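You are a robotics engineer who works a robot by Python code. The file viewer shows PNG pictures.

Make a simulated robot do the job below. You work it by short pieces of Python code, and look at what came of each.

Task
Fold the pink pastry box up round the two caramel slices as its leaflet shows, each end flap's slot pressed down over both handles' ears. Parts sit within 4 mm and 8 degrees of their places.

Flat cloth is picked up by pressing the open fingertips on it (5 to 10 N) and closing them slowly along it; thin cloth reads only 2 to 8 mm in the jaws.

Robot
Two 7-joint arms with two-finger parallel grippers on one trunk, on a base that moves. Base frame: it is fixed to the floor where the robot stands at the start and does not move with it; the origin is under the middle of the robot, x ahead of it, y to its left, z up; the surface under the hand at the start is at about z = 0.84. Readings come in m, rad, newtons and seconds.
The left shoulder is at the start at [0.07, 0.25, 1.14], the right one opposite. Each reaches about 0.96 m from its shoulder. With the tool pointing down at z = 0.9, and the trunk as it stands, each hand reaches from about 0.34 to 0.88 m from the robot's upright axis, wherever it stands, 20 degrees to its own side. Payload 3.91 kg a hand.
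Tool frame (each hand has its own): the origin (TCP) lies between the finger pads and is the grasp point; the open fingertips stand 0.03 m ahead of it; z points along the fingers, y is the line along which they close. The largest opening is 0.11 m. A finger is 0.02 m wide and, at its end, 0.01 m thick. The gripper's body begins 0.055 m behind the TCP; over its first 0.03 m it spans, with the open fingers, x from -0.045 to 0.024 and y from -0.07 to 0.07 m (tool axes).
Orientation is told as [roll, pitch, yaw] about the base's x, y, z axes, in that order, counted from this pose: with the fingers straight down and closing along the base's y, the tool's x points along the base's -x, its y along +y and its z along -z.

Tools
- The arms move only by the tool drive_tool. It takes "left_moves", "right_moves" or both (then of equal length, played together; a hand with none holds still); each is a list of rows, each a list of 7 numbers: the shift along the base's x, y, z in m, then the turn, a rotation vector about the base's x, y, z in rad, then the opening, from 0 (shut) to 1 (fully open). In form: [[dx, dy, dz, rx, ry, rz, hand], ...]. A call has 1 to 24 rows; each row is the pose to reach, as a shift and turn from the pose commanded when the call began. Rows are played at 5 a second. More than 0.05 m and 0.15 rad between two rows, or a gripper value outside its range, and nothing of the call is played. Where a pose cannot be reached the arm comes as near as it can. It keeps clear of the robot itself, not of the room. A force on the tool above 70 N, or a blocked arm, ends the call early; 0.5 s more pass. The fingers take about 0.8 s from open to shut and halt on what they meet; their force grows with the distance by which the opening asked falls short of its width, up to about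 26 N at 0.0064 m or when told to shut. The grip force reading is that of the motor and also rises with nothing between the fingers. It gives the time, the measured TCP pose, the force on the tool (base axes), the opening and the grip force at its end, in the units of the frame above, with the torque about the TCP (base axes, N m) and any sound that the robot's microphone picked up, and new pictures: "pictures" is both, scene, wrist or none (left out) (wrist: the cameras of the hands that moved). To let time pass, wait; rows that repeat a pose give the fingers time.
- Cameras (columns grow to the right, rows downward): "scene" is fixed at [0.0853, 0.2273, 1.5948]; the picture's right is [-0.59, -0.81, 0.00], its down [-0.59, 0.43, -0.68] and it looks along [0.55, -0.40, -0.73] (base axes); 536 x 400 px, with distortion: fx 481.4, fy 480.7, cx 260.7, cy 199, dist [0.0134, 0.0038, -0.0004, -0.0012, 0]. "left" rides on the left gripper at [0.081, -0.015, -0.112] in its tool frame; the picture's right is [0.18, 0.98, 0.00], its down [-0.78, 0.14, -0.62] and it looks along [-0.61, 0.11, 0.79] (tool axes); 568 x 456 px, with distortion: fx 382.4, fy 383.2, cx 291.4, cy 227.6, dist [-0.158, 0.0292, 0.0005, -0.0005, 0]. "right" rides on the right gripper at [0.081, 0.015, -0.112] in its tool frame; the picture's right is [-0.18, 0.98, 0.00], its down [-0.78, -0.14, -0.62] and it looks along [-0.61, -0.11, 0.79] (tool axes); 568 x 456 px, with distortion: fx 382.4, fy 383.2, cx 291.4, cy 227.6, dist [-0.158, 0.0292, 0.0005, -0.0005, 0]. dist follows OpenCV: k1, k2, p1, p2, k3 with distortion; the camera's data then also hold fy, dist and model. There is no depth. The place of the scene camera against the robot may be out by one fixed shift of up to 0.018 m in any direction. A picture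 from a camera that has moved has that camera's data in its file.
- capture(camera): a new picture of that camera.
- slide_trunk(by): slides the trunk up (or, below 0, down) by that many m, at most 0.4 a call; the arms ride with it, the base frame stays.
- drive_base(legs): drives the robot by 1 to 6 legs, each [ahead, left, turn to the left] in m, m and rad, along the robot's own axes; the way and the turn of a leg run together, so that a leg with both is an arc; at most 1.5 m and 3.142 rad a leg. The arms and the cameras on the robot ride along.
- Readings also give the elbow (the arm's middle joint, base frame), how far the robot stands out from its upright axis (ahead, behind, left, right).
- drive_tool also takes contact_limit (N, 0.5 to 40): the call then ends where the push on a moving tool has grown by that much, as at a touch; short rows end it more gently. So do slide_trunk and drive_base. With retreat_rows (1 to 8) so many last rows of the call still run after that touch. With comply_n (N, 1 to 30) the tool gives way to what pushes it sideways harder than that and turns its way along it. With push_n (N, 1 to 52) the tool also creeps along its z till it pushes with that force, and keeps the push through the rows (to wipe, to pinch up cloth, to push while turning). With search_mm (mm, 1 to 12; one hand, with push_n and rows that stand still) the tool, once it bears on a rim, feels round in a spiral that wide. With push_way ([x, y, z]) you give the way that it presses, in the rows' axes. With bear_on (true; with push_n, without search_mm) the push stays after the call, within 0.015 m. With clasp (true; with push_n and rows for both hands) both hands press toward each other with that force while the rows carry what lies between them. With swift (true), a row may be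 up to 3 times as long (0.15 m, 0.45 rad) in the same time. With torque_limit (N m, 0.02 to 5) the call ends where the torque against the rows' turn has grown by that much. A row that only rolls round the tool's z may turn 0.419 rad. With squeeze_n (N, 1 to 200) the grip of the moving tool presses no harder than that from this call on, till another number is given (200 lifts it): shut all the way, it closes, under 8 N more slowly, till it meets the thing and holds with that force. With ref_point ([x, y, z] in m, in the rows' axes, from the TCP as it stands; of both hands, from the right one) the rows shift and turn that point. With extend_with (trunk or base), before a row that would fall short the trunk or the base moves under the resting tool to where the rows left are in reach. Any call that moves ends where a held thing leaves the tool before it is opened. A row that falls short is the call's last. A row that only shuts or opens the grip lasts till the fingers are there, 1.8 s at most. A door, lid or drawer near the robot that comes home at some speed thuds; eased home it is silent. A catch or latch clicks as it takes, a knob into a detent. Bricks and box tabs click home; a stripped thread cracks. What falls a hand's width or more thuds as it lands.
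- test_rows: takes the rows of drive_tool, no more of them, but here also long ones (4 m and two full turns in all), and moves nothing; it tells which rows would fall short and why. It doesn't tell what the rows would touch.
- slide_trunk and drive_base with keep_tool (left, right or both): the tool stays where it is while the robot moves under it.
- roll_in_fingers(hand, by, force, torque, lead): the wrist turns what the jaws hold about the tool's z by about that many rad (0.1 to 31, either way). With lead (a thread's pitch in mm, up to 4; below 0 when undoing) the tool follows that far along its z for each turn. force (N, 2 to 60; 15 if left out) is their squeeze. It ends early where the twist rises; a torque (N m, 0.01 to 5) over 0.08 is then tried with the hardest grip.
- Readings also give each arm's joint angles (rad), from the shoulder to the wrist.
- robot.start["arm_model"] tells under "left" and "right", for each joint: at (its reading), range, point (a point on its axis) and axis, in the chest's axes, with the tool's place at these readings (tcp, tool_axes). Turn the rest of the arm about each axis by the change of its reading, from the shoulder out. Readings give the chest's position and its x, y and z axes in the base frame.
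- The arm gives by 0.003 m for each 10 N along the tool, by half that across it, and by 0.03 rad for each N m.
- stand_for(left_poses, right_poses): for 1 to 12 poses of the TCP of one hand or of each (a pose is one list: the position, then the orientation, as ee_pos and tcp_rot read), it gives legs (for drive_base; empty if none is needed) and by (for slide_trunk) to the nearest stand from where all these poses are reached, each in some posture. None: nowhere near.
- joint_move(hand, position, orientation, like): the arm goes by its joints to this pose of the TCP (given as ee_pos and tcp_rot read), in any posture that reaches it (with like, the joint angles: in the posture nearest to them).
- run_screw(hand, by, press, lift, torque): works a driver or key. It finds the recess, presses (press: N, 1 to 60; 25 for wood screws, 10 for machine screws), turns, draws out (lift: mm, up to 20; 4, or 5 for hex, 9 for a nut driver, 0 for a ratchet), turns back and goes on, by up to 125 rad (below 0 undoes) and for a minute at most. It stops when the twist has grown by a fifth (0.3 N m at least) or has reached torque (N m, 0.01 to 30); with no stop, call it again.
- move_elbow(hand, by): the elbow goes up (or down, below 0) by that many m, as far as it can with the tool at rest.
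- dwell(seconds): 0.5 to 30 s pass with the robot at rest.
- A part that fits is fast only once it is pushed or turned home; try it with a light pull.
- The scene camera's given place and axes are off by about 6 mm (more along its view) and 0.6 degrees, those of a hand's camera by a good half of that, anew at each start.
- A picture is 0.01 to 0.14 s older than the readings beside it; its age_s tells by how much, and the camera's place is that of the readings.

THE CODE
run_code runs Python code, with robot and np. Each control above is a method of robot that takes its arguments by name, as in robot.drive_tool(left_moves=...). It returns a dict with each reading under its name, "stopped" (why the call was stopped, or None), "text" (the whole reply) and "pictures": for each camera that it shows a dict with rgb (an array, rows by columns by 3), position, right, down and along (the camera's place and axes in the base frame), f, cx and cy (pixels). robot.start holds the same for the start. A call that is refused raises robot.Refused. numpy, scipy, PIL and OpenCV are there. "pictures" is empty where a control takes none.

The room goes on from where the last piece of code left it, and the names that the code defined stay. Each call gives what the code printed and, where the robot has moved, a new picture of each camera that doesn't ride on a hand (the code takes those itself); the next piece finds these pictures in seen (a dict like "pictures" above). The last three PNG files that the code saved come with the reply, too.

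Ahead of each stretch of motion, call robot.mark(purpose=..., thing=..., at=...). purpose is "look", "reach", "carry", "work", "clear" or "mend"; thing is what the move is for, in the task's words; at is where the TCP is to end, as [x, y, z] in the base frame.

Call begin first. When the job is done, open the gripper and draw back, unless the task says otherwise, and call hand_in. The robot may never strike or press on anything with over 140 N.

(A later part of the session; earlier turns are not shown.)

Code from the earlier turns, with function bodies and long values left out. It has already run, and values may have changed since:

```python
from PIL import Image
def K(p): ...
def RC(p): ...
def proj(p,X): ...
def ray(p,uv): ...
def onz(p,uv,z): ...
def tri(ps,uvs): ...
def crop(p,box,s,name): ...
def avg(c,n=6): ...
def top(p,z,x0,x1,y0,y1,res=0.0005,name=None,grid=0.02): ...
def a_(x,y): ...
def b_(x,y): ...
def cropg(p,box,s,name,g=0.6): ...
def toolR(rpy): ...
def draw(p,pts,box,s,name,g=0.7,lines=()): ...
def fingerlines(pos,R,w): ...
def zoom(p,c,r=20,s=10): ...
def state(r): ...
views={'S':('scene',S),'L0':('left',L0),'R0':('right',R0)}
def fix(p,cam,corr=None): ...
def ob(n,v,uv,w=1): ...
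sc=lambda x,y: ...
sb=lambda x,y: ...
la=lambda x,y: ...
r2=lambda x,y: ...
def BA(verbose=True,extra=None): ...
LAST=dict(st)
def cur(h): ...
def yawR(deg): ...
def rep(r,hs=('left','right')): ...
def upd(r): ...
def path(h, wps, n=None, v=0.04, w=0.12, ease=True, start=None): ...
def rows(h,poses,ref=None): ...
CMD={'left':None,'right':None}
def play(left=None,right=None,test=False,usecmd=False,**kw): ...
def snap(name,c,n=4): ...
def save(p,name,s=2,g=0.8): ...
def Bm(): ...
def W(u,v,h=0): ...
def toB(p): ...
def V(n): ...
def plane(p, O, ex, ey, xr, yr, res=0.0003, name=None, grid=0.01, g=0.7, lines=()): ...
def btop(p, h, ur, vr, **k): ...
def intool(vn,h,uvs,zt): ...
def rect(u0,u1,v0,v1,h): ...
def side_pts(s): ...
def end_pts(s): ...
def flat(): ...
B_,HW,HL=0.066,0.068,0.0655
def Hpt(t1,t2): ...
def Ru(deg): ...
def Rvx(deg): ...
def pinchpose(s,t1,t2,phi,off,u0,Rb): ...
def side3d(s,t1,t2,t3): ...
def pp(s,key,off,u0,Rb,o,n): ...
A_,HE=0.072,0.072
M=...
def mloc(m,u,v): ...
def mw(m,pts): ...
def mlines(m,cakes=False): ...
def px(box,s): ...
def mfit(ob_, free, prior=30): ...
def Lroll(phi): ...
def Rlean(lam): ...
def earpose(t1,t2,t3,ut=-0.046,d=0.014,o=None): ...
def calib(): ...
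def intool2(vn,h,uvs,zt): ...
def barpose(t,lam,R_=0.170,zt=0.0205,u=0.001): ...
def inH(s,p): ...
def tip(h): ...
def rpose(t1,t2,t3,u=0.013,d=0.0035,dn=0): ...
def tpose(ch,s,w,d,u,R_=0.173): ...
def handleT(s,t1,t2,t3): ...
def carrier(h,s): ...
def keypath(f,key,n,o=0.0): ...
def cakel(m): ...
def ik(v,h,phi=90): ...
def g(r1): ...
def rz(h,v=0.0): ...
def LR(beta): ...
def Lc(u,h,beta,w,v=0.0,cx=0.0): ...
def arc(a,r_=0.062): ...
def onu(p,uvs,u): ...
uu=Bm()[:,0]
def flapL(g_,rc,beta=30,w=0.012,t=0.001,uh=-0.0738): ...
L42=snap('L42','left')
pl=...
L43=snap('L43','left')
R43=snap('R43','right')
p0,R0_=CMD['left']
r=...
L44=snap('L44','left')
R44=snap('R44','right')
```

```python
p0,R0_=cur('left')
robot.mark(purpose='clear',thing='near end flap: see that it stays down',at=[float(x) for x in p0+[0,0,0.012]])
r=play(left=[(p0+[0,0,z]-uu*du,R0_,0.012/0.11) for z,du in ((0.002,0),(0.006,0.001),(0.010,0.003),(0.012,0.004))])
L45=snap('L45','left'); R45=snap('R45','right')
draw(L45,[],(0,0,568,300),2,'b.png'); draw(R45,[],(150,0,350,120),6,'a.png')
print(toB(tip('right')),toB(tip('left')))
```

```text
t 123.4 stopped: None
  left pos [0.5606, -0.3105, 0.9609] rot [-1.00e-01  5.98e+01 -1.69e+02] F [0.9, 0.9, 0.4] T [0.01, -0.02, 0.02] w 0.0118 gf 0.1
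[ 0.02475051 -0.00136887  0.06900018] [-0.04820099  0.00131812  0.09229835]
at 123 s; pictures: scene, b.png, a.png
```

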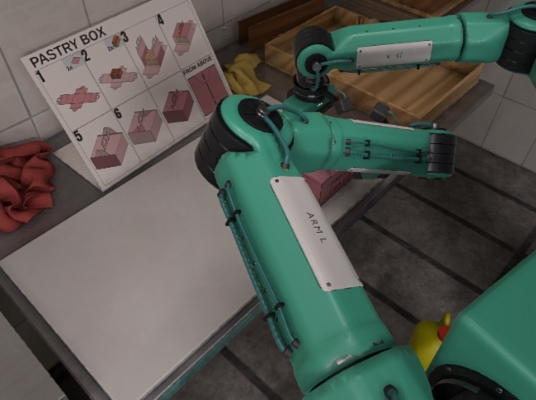

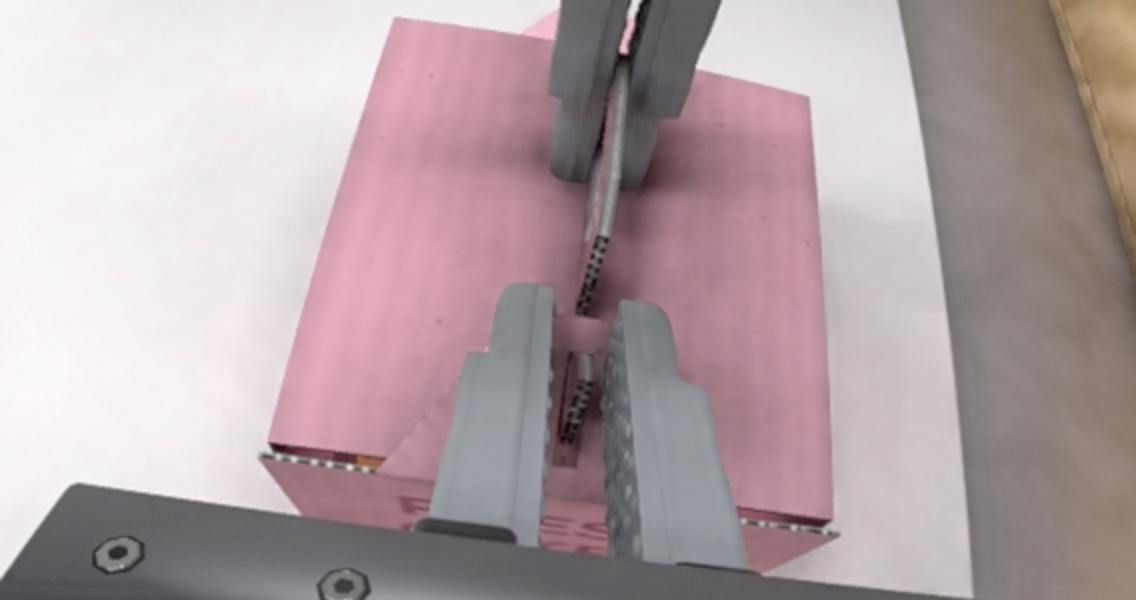

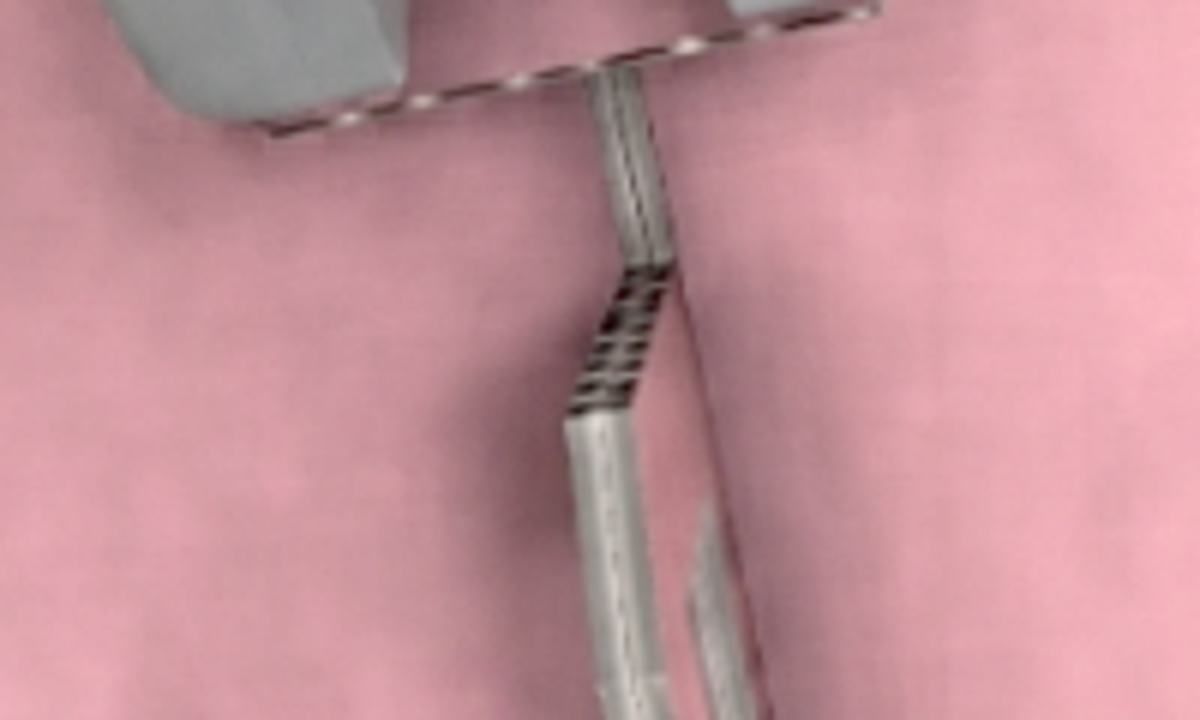

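```python
a=px((0,0),2); c=px((150,0),6)
M.update(n1=87,n2=70)
mfit([(R45,(-184,-14.5),c(272,133)),(R45,(-184,14.5),c(880,12)),(L45,(-144.5,66),a(260,457)),(L45,(-144.5,-66),a(840,535)),(L45,(-70.5,134),a(269,442)),(L45,(-70.5,-134),a(833,520)),(L45,(70.5,134),a(394,16)),(L45,(70.5,-134),a(809,97)),(L45,(-151,0),a(564,466)),(L45,(-176.5,0),a(582,353)),(L45,(-61,229.5),a(583,381)),(L45,(-28,232),a(600,237)),(R45,(-28,202),c(660,263)),(R45,(-28,232),c(615,412)),(R45,(-28,-232),c(582,416))],['x','y','n1','n2','l1','l2','l3','r1','r2','r3'],prior=8)
print(Hpt(M['l1'],M['l2']),Hpt(M['r1'],M['r2']))
draw(L45,[],(120,0,440,280),4,'b.png',lines=mlines(M)); draw(L45,[],(250,140,330,250),10,'c.png',g=0.5); draw(L44,[],(250,140,330,250),10,'a.png',g=0.5);
```

```text
{'x': 0.6323, 'y': -0.2982, 'n1': 86.8, 'n2': 65.8, 'l1': 90.1, 'l2': 88.3, 'l3': 88.5, 'r1': 89.9, 'r2': 89.0, 'r3': 90.0} res mm [0.8 0.7 0.7 0.4 0.3 0.1 0.7 0.3 1.  0.2 0.5 0.1 0.5 0.4 0. ]
[0.00040802 0.0698203 ] [0.00067656 0.0692691 ]
at 123 s; pictures: b.png, c.png, a.png
```

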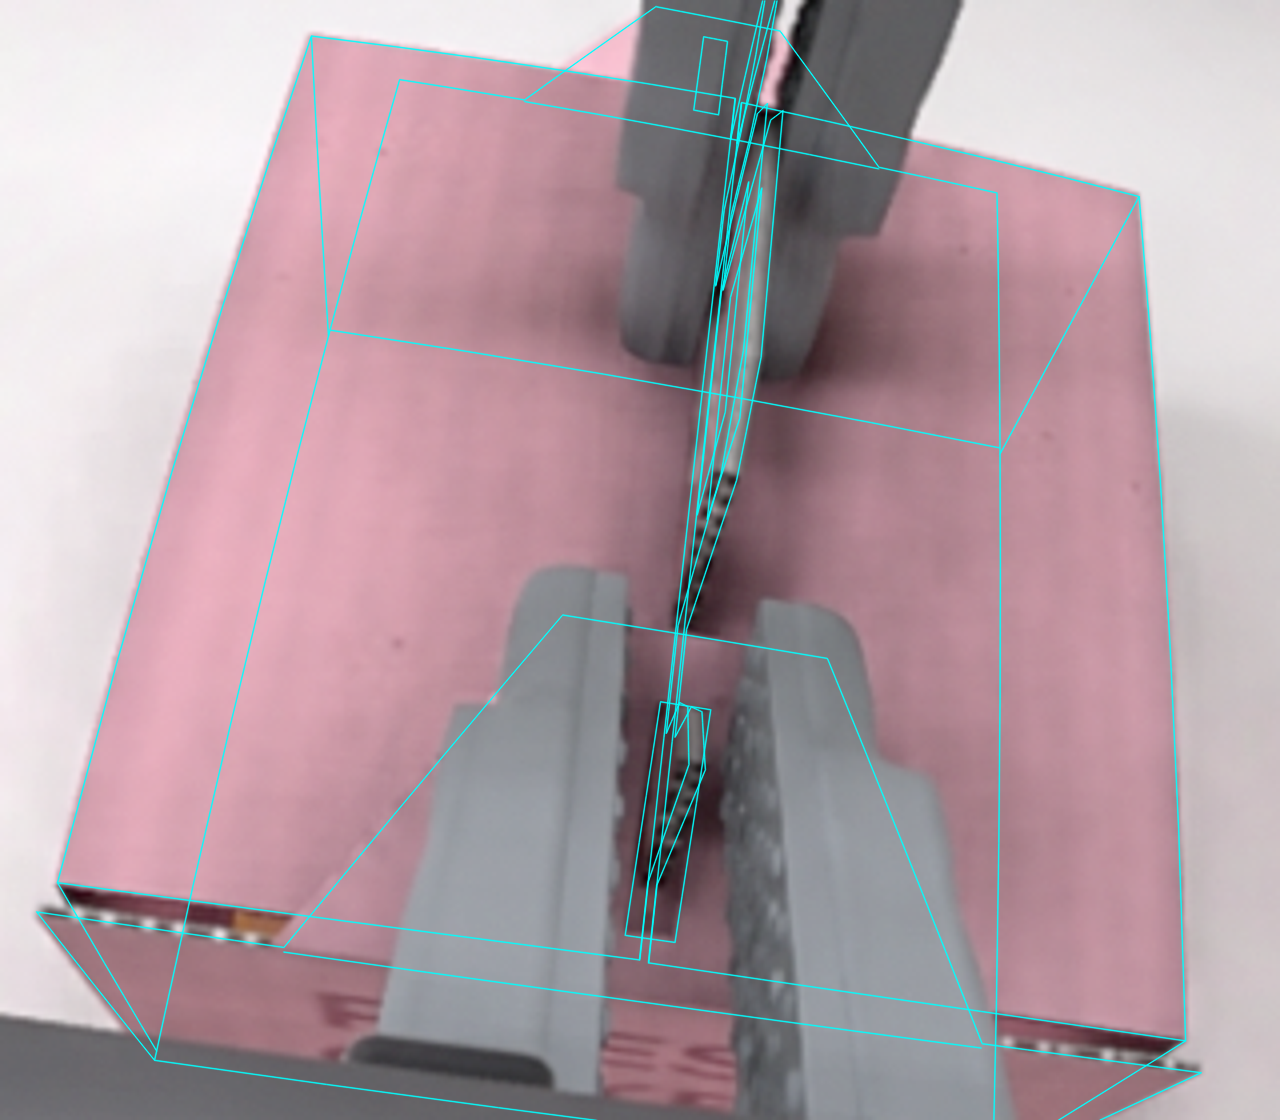

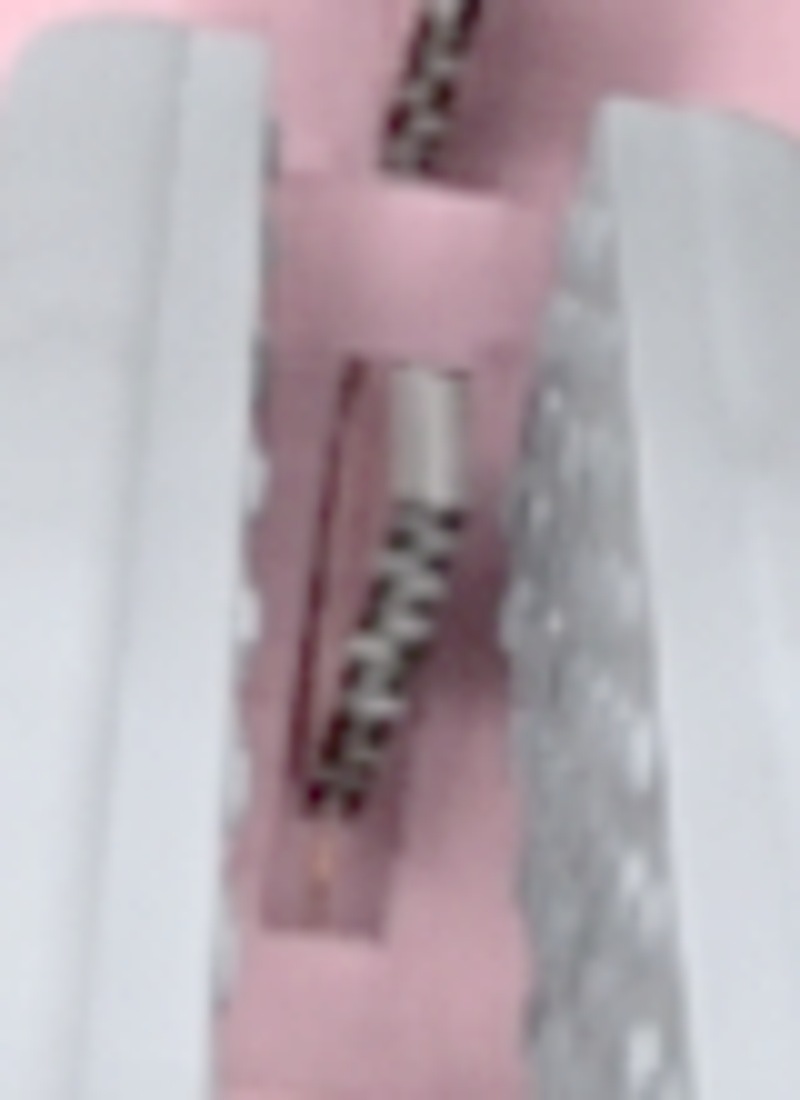

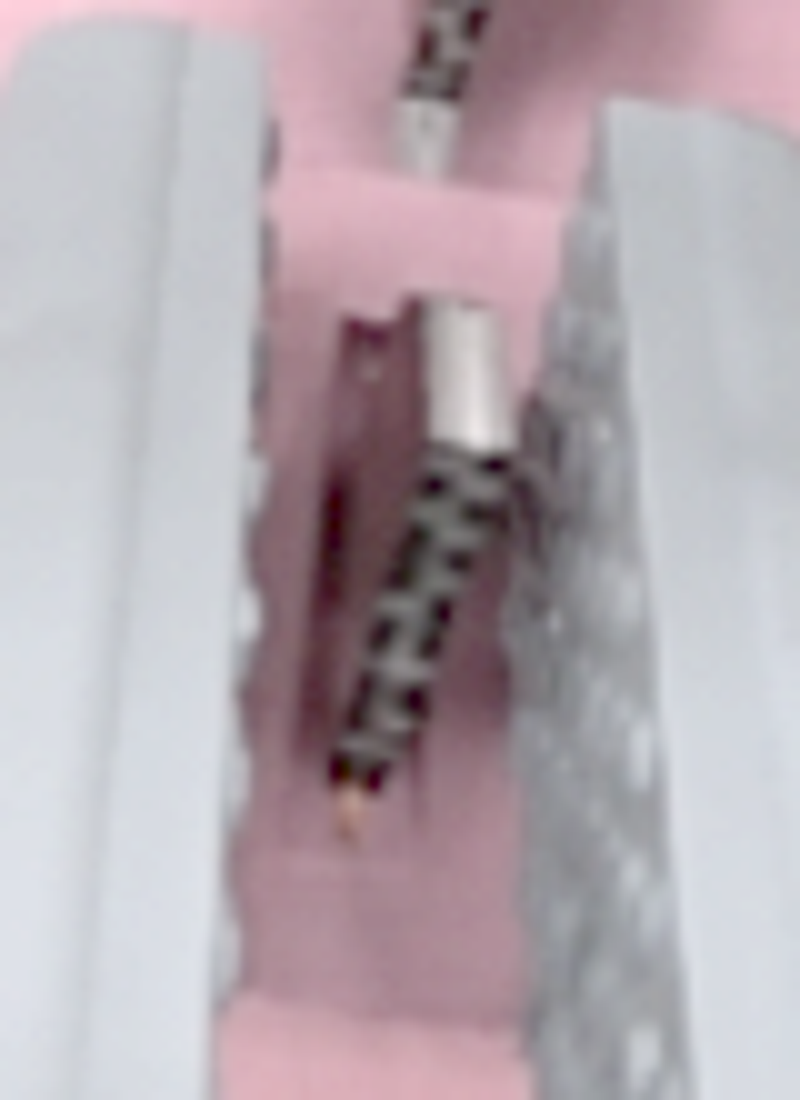

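```python
robot.mark(purpose='work',thing='near end flap: press the slot home over the ears',at=[float(x) for x in flapL(95,0.028)[0]])
pl=[flapL(g_,rc,uh=-0.0742) for g_,rc in((70,0.0285),(80,0.029),(88,0.0295),(93,0.030))]
pe,Re,o=pl[-1]
pl+=[(pe-[0,0,z],Re,o) for z in (0.001,0.002,0.003,0.004,0.005,0.006,0.007)]
r=play(left=pl,contact_limit=11); print([k for k in r if 'sound' in k or 'hear' in k], r['text'][-250:])
L46=snap('L46','left'); R46=snap('R46','right')
draw(L46,[],(0,0,568,300),2,'b.png'); draw(R46,[],(150,0,350,120),6,'a.png')
print(toB(tip('right')),toB(tip('left')),LAST['right_contact_force'])
```

```text
t 126.2 stopped: stopped in row 11 (left hand): the force on the tool changed by as much as was asked; the commanded pose now lies on the row's line, as far along as the tool got
  left pos [0.5666, -0.3116, 0.9481] rot [ 1.000e-01  6.050e+01 -1.689e+02] F [0.1, 0.0, 2.9] T [-0.01, -0.08, -0.02] w 0.0118 gf 0.0
[] 78]
chest axes: [[1.0, 0.0002, -0.0041], [-0.0002, 1.0, 0.0012], [0.0041, -0.0012, 1.0]]
stopped in row 11 (left hand): the force on the tool changed by as much as was asked; the commanded pose now lies on the row's line, as far along as the tool got
[ 0.0224637  -0.00112106  0.06770007] [-0.04272526 -0.00063724  0.07981402] [-0.4, -0.2, 0.7]
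at 126 s; pictures: scene, b.png, a.png
```

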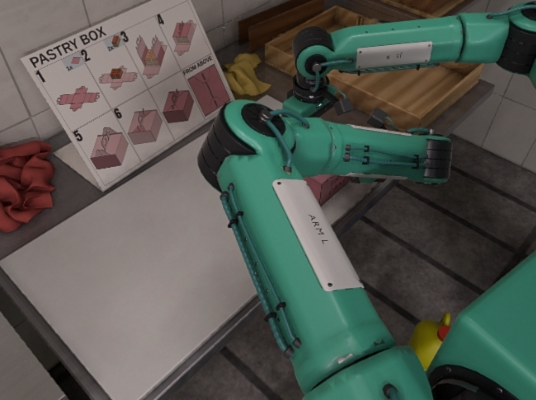

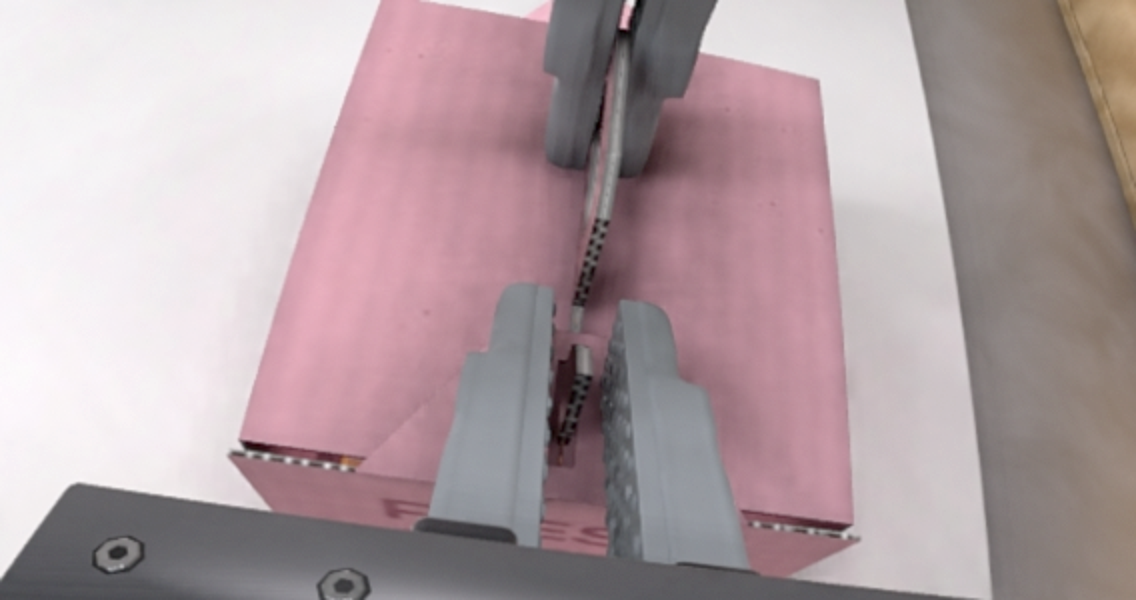

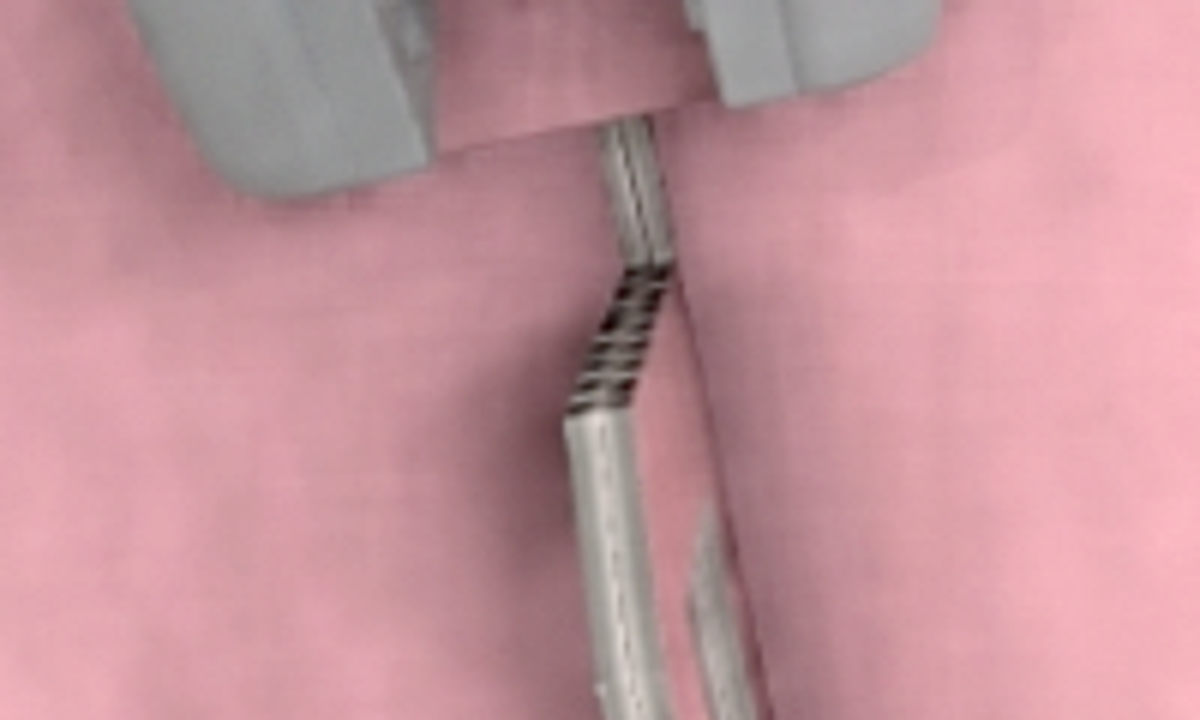

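```python
print(M)
a=snap('c1L','left'); b=snap('c1R','right'); c=snap('c1S','scene')
save(a,'c1L.png'); save(b,'c1R.png'); save(c,'c1S.png')
```

```text
{'x': np.float64(0.6323488339493529), 'y': np.float64(-0.29820429701361445), 'z': 0.8545, 'yaw': np.float64(10.945497668138376), 'roll': 0, 'pitch': 0, 'l1': np.float64(90.098823253869), 'l2': np.float64(88.30858266256952), 'l3': np.float64(88.51225340680152), 'r1': np.float64(89.86159757570937), 'r2': np.float64(89.02802354818094), 'r3': np.float64(89.97410666330677), 'n1': np.float64(86.75365428860842), 'n2': np.float64(65.84189885362262), 'f1': 0, 'f2': 0}
at 126 s; pictures: c1L.png, c1R.png, c1S.png
```

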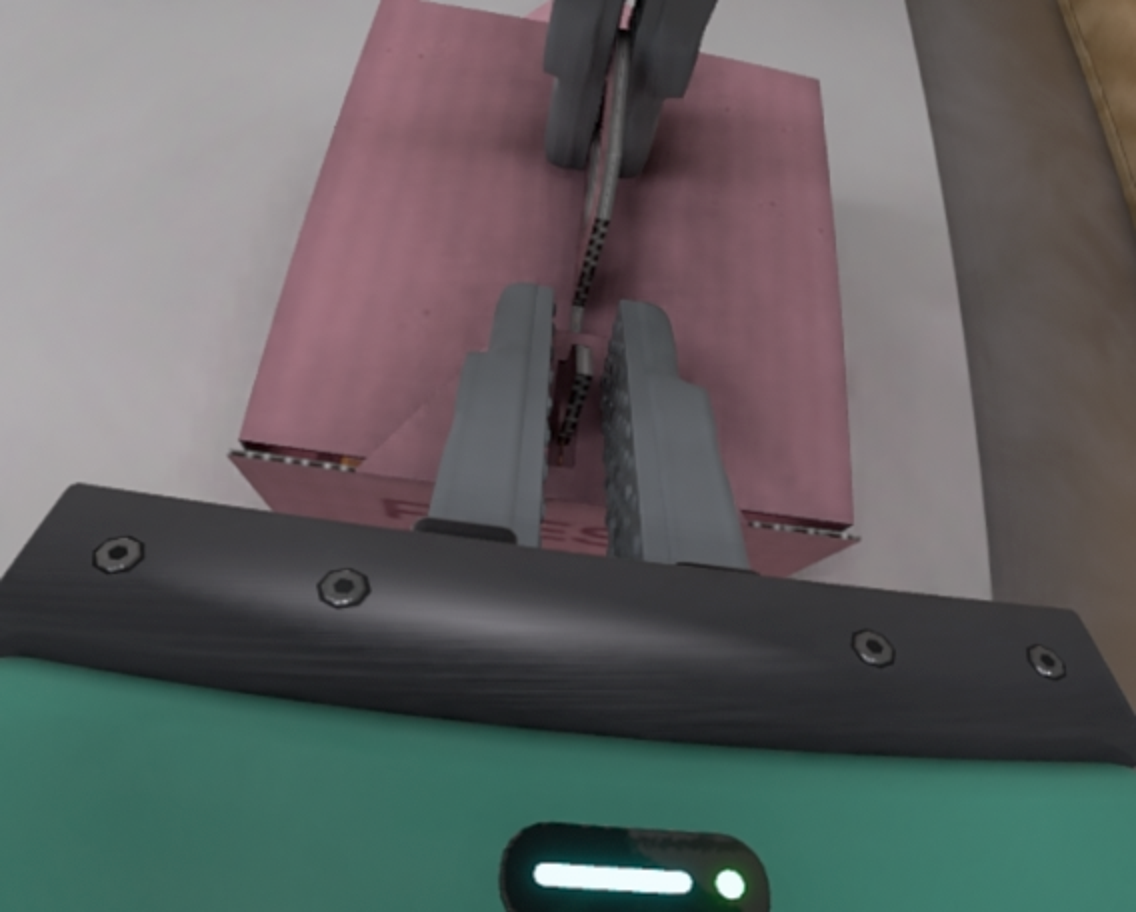

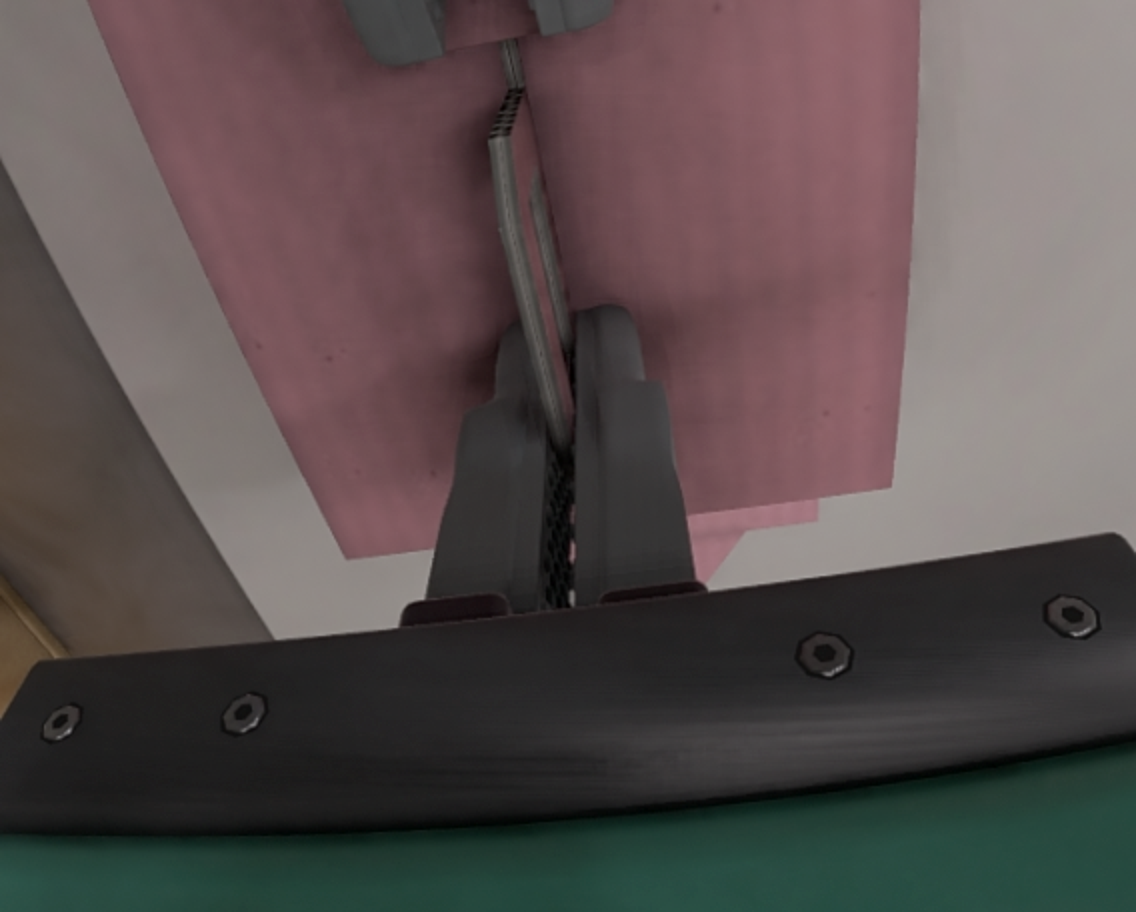

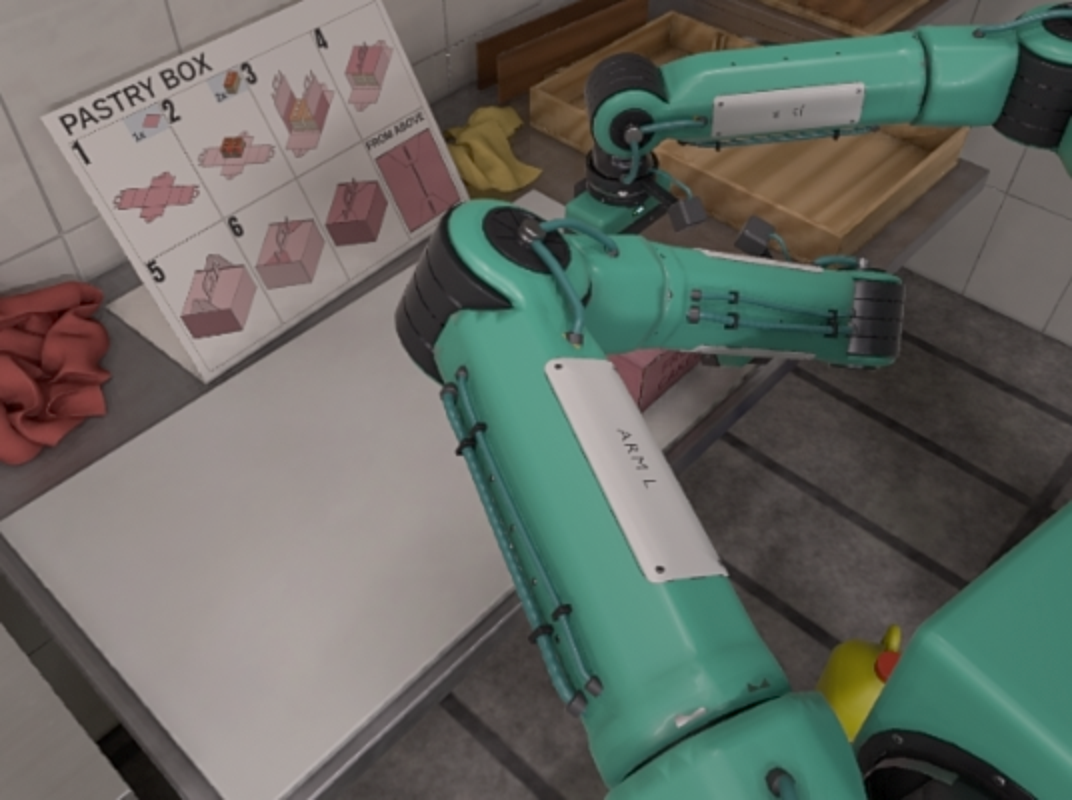

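```python
print(list(views.keys()))
c=snap('c1S','scene',n=12)
draw(c,[],(80,55,240,185),8,'leaf.png',g=0.9)
a=snap('c1L','left',n=10)
draw(a,[],(240,120,350,270),7,'slot.png',g=0.7)
print(robot.start['text'][:3000])
```

```text
['S', 'L0', 'R0', 'L1', 'L2', 'L3', 'R3', 'L4', 'R4', 'S4', 'L5', 'R5', 'L6', 'R6', 'L7', 'L8', 'R8', 'L9', 'L10', 'R10', 'L11', 'R11', 'L12', 'L13', 'R13', 'L14', 'L15', 'L16', 'R16', 'S16', 'L17', 'R17', 'S17', 'L18', 'R18', 'S18', 'L19', 'R19', 'S19', 'L20', 'R20', 'L21', 'R21', 'S21', 'R22', 'S22', 'R23', 'S23', 'R24', 'S24', 'L24', 'L25', 'R25', 'S25', 'L26', 'R26', 'S26', 'R27', 'S27', 'R28', 'S28', 'R29', 'R30', 'R31', 'S31', 'R32', 'R33', 'L34', 'R34', 'L35', 'R35', 'L36', 'R36', 'L37', 'R37', 'L38', 'R38', 'L39', 'R39', 'L40', 'R40', 'L41', 'L42', 'L43', 'R43', 'L44', 'R44', 'L45', 'R45', 'L46', 'R46', 'c1L', 'c1R', 'c1S']
time: 0.0
left_ee_pos: [0.5215, 0.203, 1.1305]
left_tcp_rot: [-0.001, 0.001, -0.002]
left_contact_force: [0.5, -0.7, -0.9]
left_wrist_torque: [0.01, 0.0, -0.03]
left_grip_width: 0.11
left_finger_force: 0.0
left_joint angles: [1.611, 0.738, -1.119, 1.887, 1.759, -2.011, 1.196]
left_elbow: [0.3743, 0.5078, 1.1621]
right_ee_pos: [0.5592, -0.2567, 1.1523]
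right_tcp_rot: [-0.001, 0.002, -0.001]
right_contact_force: [-0.1, 0.0, 0.2]
right_wrist_torque: [-0.02, -0.03, -0.03]
right_grip_width: 0.1099
right_finger_force: 0.1
right_joint angles: [1.695, 0.803, -1.192, 1.747, -1.391, 2.011, -2.142]
right_elbow: [0.3586, -0.5229, 1.1805]
trunk travel left (down, up): [-0.575, 0.365]
robot x, y, heading: [0.0009, -0.0026, 0.005]
stands out: [0.615, 0.29, 0.588, 0.608]
chest position: [0.0046, -0.0001, 1.1408]
chest axes: [[1.0, 0.0, -0.004], [0.0, 1.0, 0.0001], [0.004, -0.0001, 1.0]]
at 126 s; pictures: leaf.png, slot.png
```

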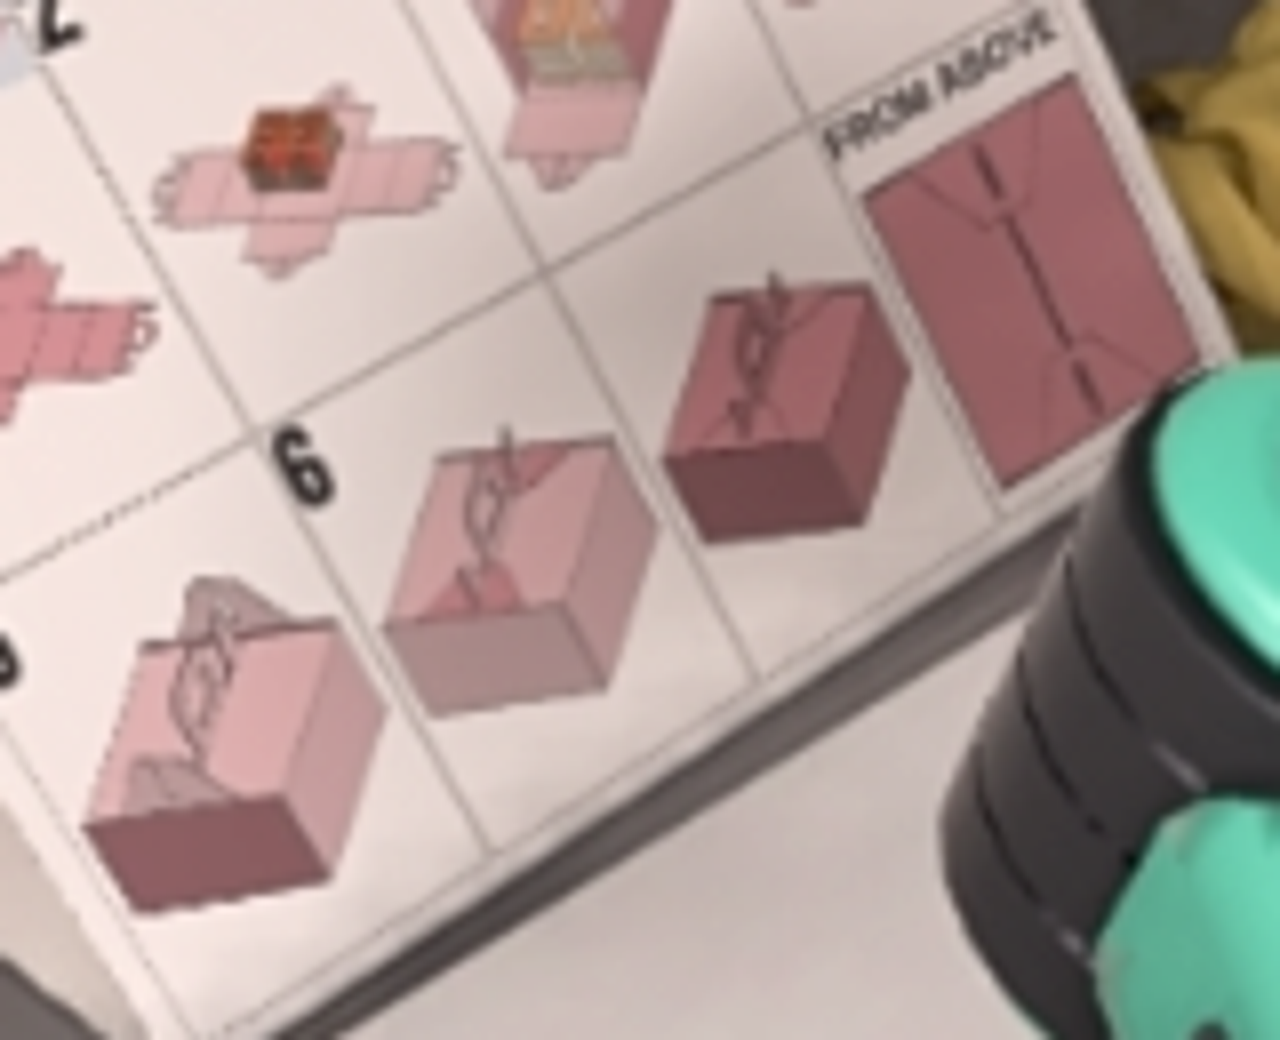

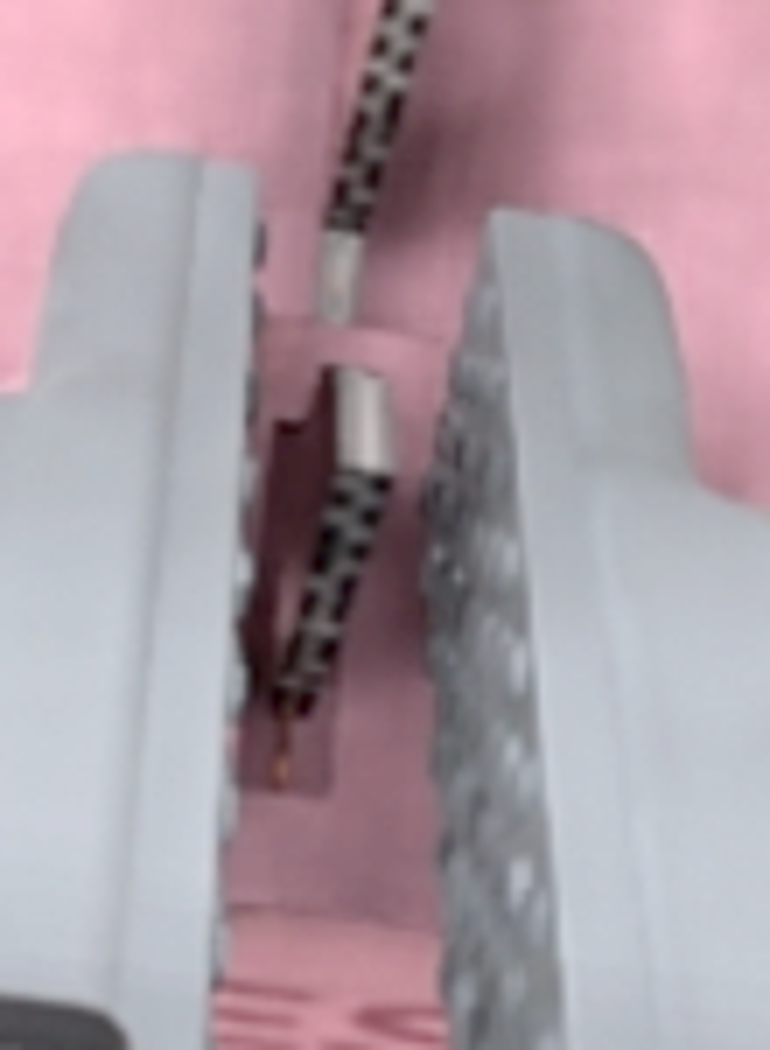

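```python
print(A_,B_,HW,HL,HE)
ims=[]
for nm in ['L2','L3','R3','L4','R4','L5','R5','L6','R6','L7','L8','R8','L9','L10','R10','L11']:
    p=V(nm); im=Image.fromarray(p['rgb'].astype(np.uint8)).resize((355,285)); 
    from PIL import ImageDraw
    ImageDraw.Draw(im).text((5,5),nm,fill=(255,255,0)); ims.append(np.array(im))
Image.fromarray(np.vstack([np.hstack(ims[i:i+4]) for i in range(0,16,4)])).save('sheet.png')
ims=[]
for nm in ['R26','R27','R28','R29','R30','R31','R32','R33','L34','R34','L36','L38','L40','L42','L44','L45']:
    p=V(nm); im=Image.fromarray(p['rgb'].astype(np.uint8)).resize((355,285)); 
    ImageDraw.Draw(im).text((5,5),nm,fill=(255,255,0)); ims.append(np.array(im))
Image.fromarray(np.vstack([np.hstack(ims[i:i+4]) for i in range(0,16,4)])).save('sheet2.png')
```

```text
0.072 0.066 0.068 0.0655 0.072
at 126 s; pictures: sheet.png, sheet2.png
```

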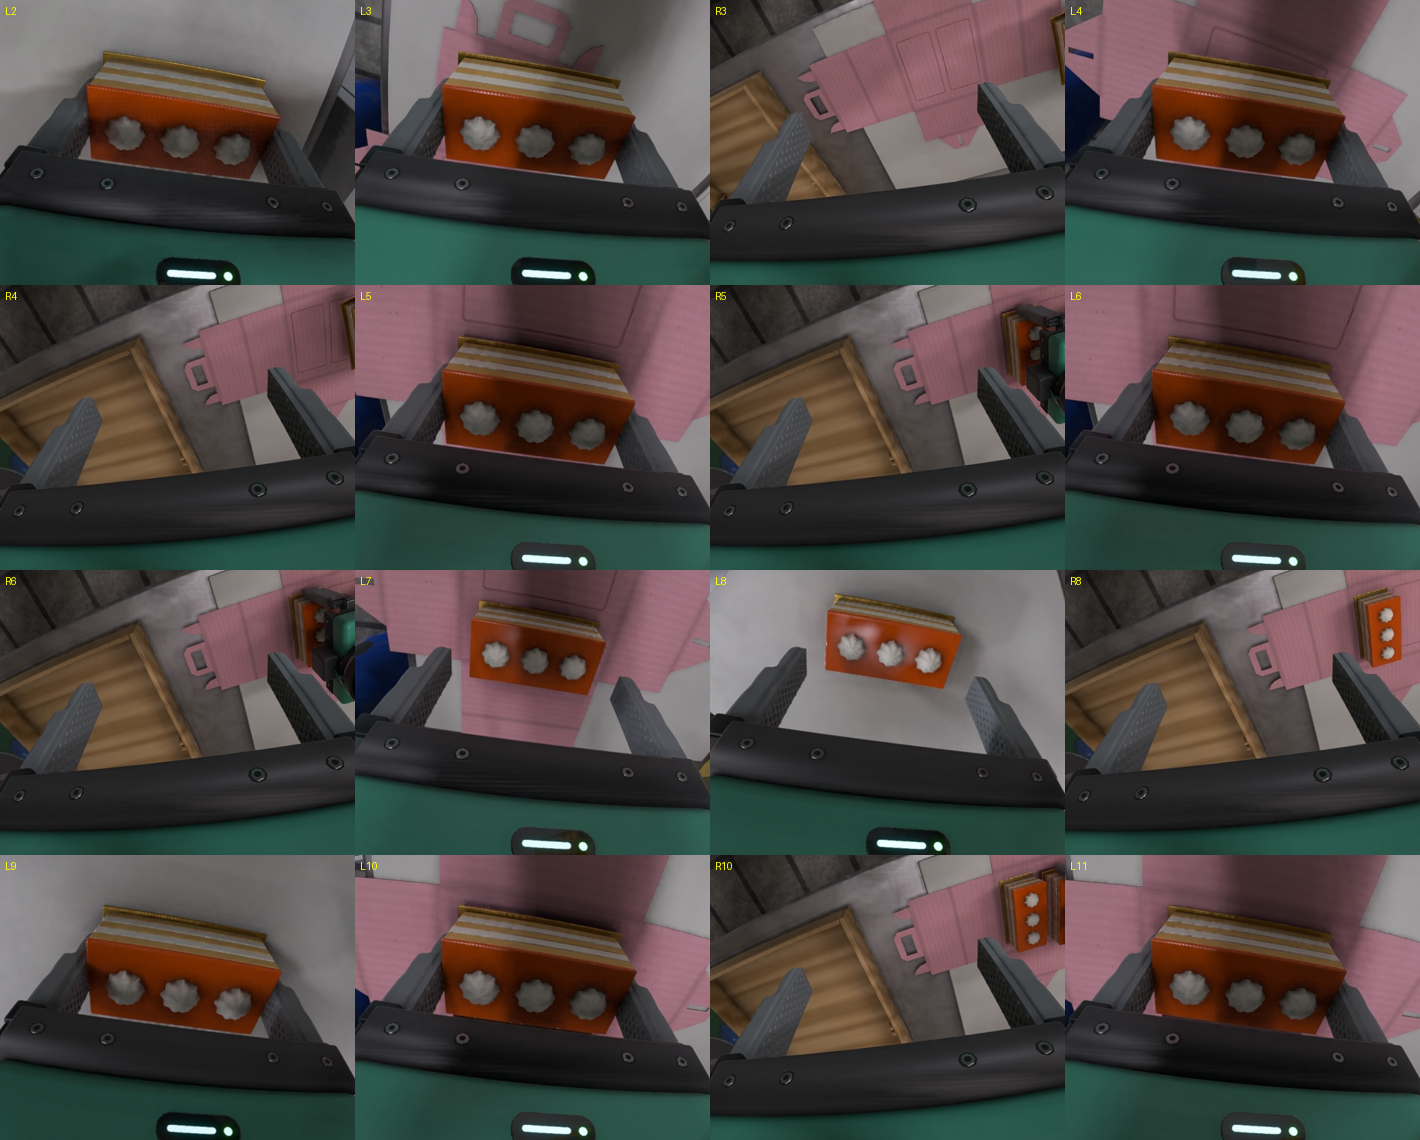

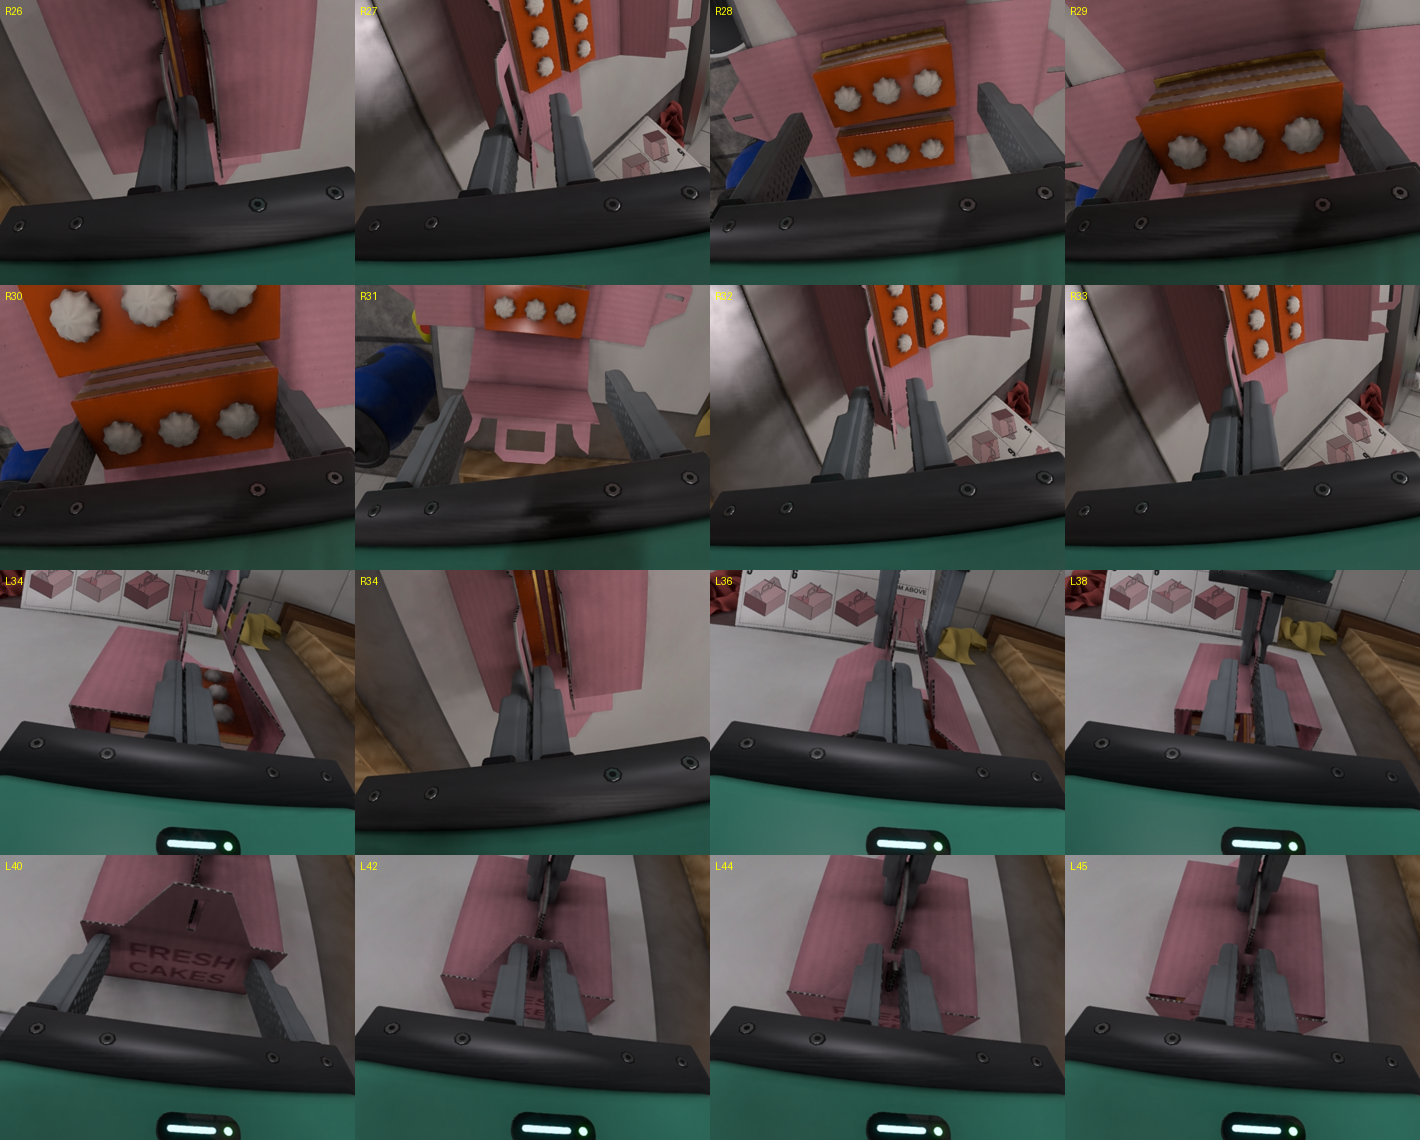

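```python
draw(V('R31'),[],(160,190,400,300),6,'ear1.png',g=0.8)
draw(V('L3'),[],(130,0,420,130),5,'ear2.png',g=0.8)
draw(V('L36'),[],(30,0,380,110),4,'leaf2.png',g=0.8)
```

```text
at 126 s; pictures: ear1.png, ear2.png, leaf2.png
```

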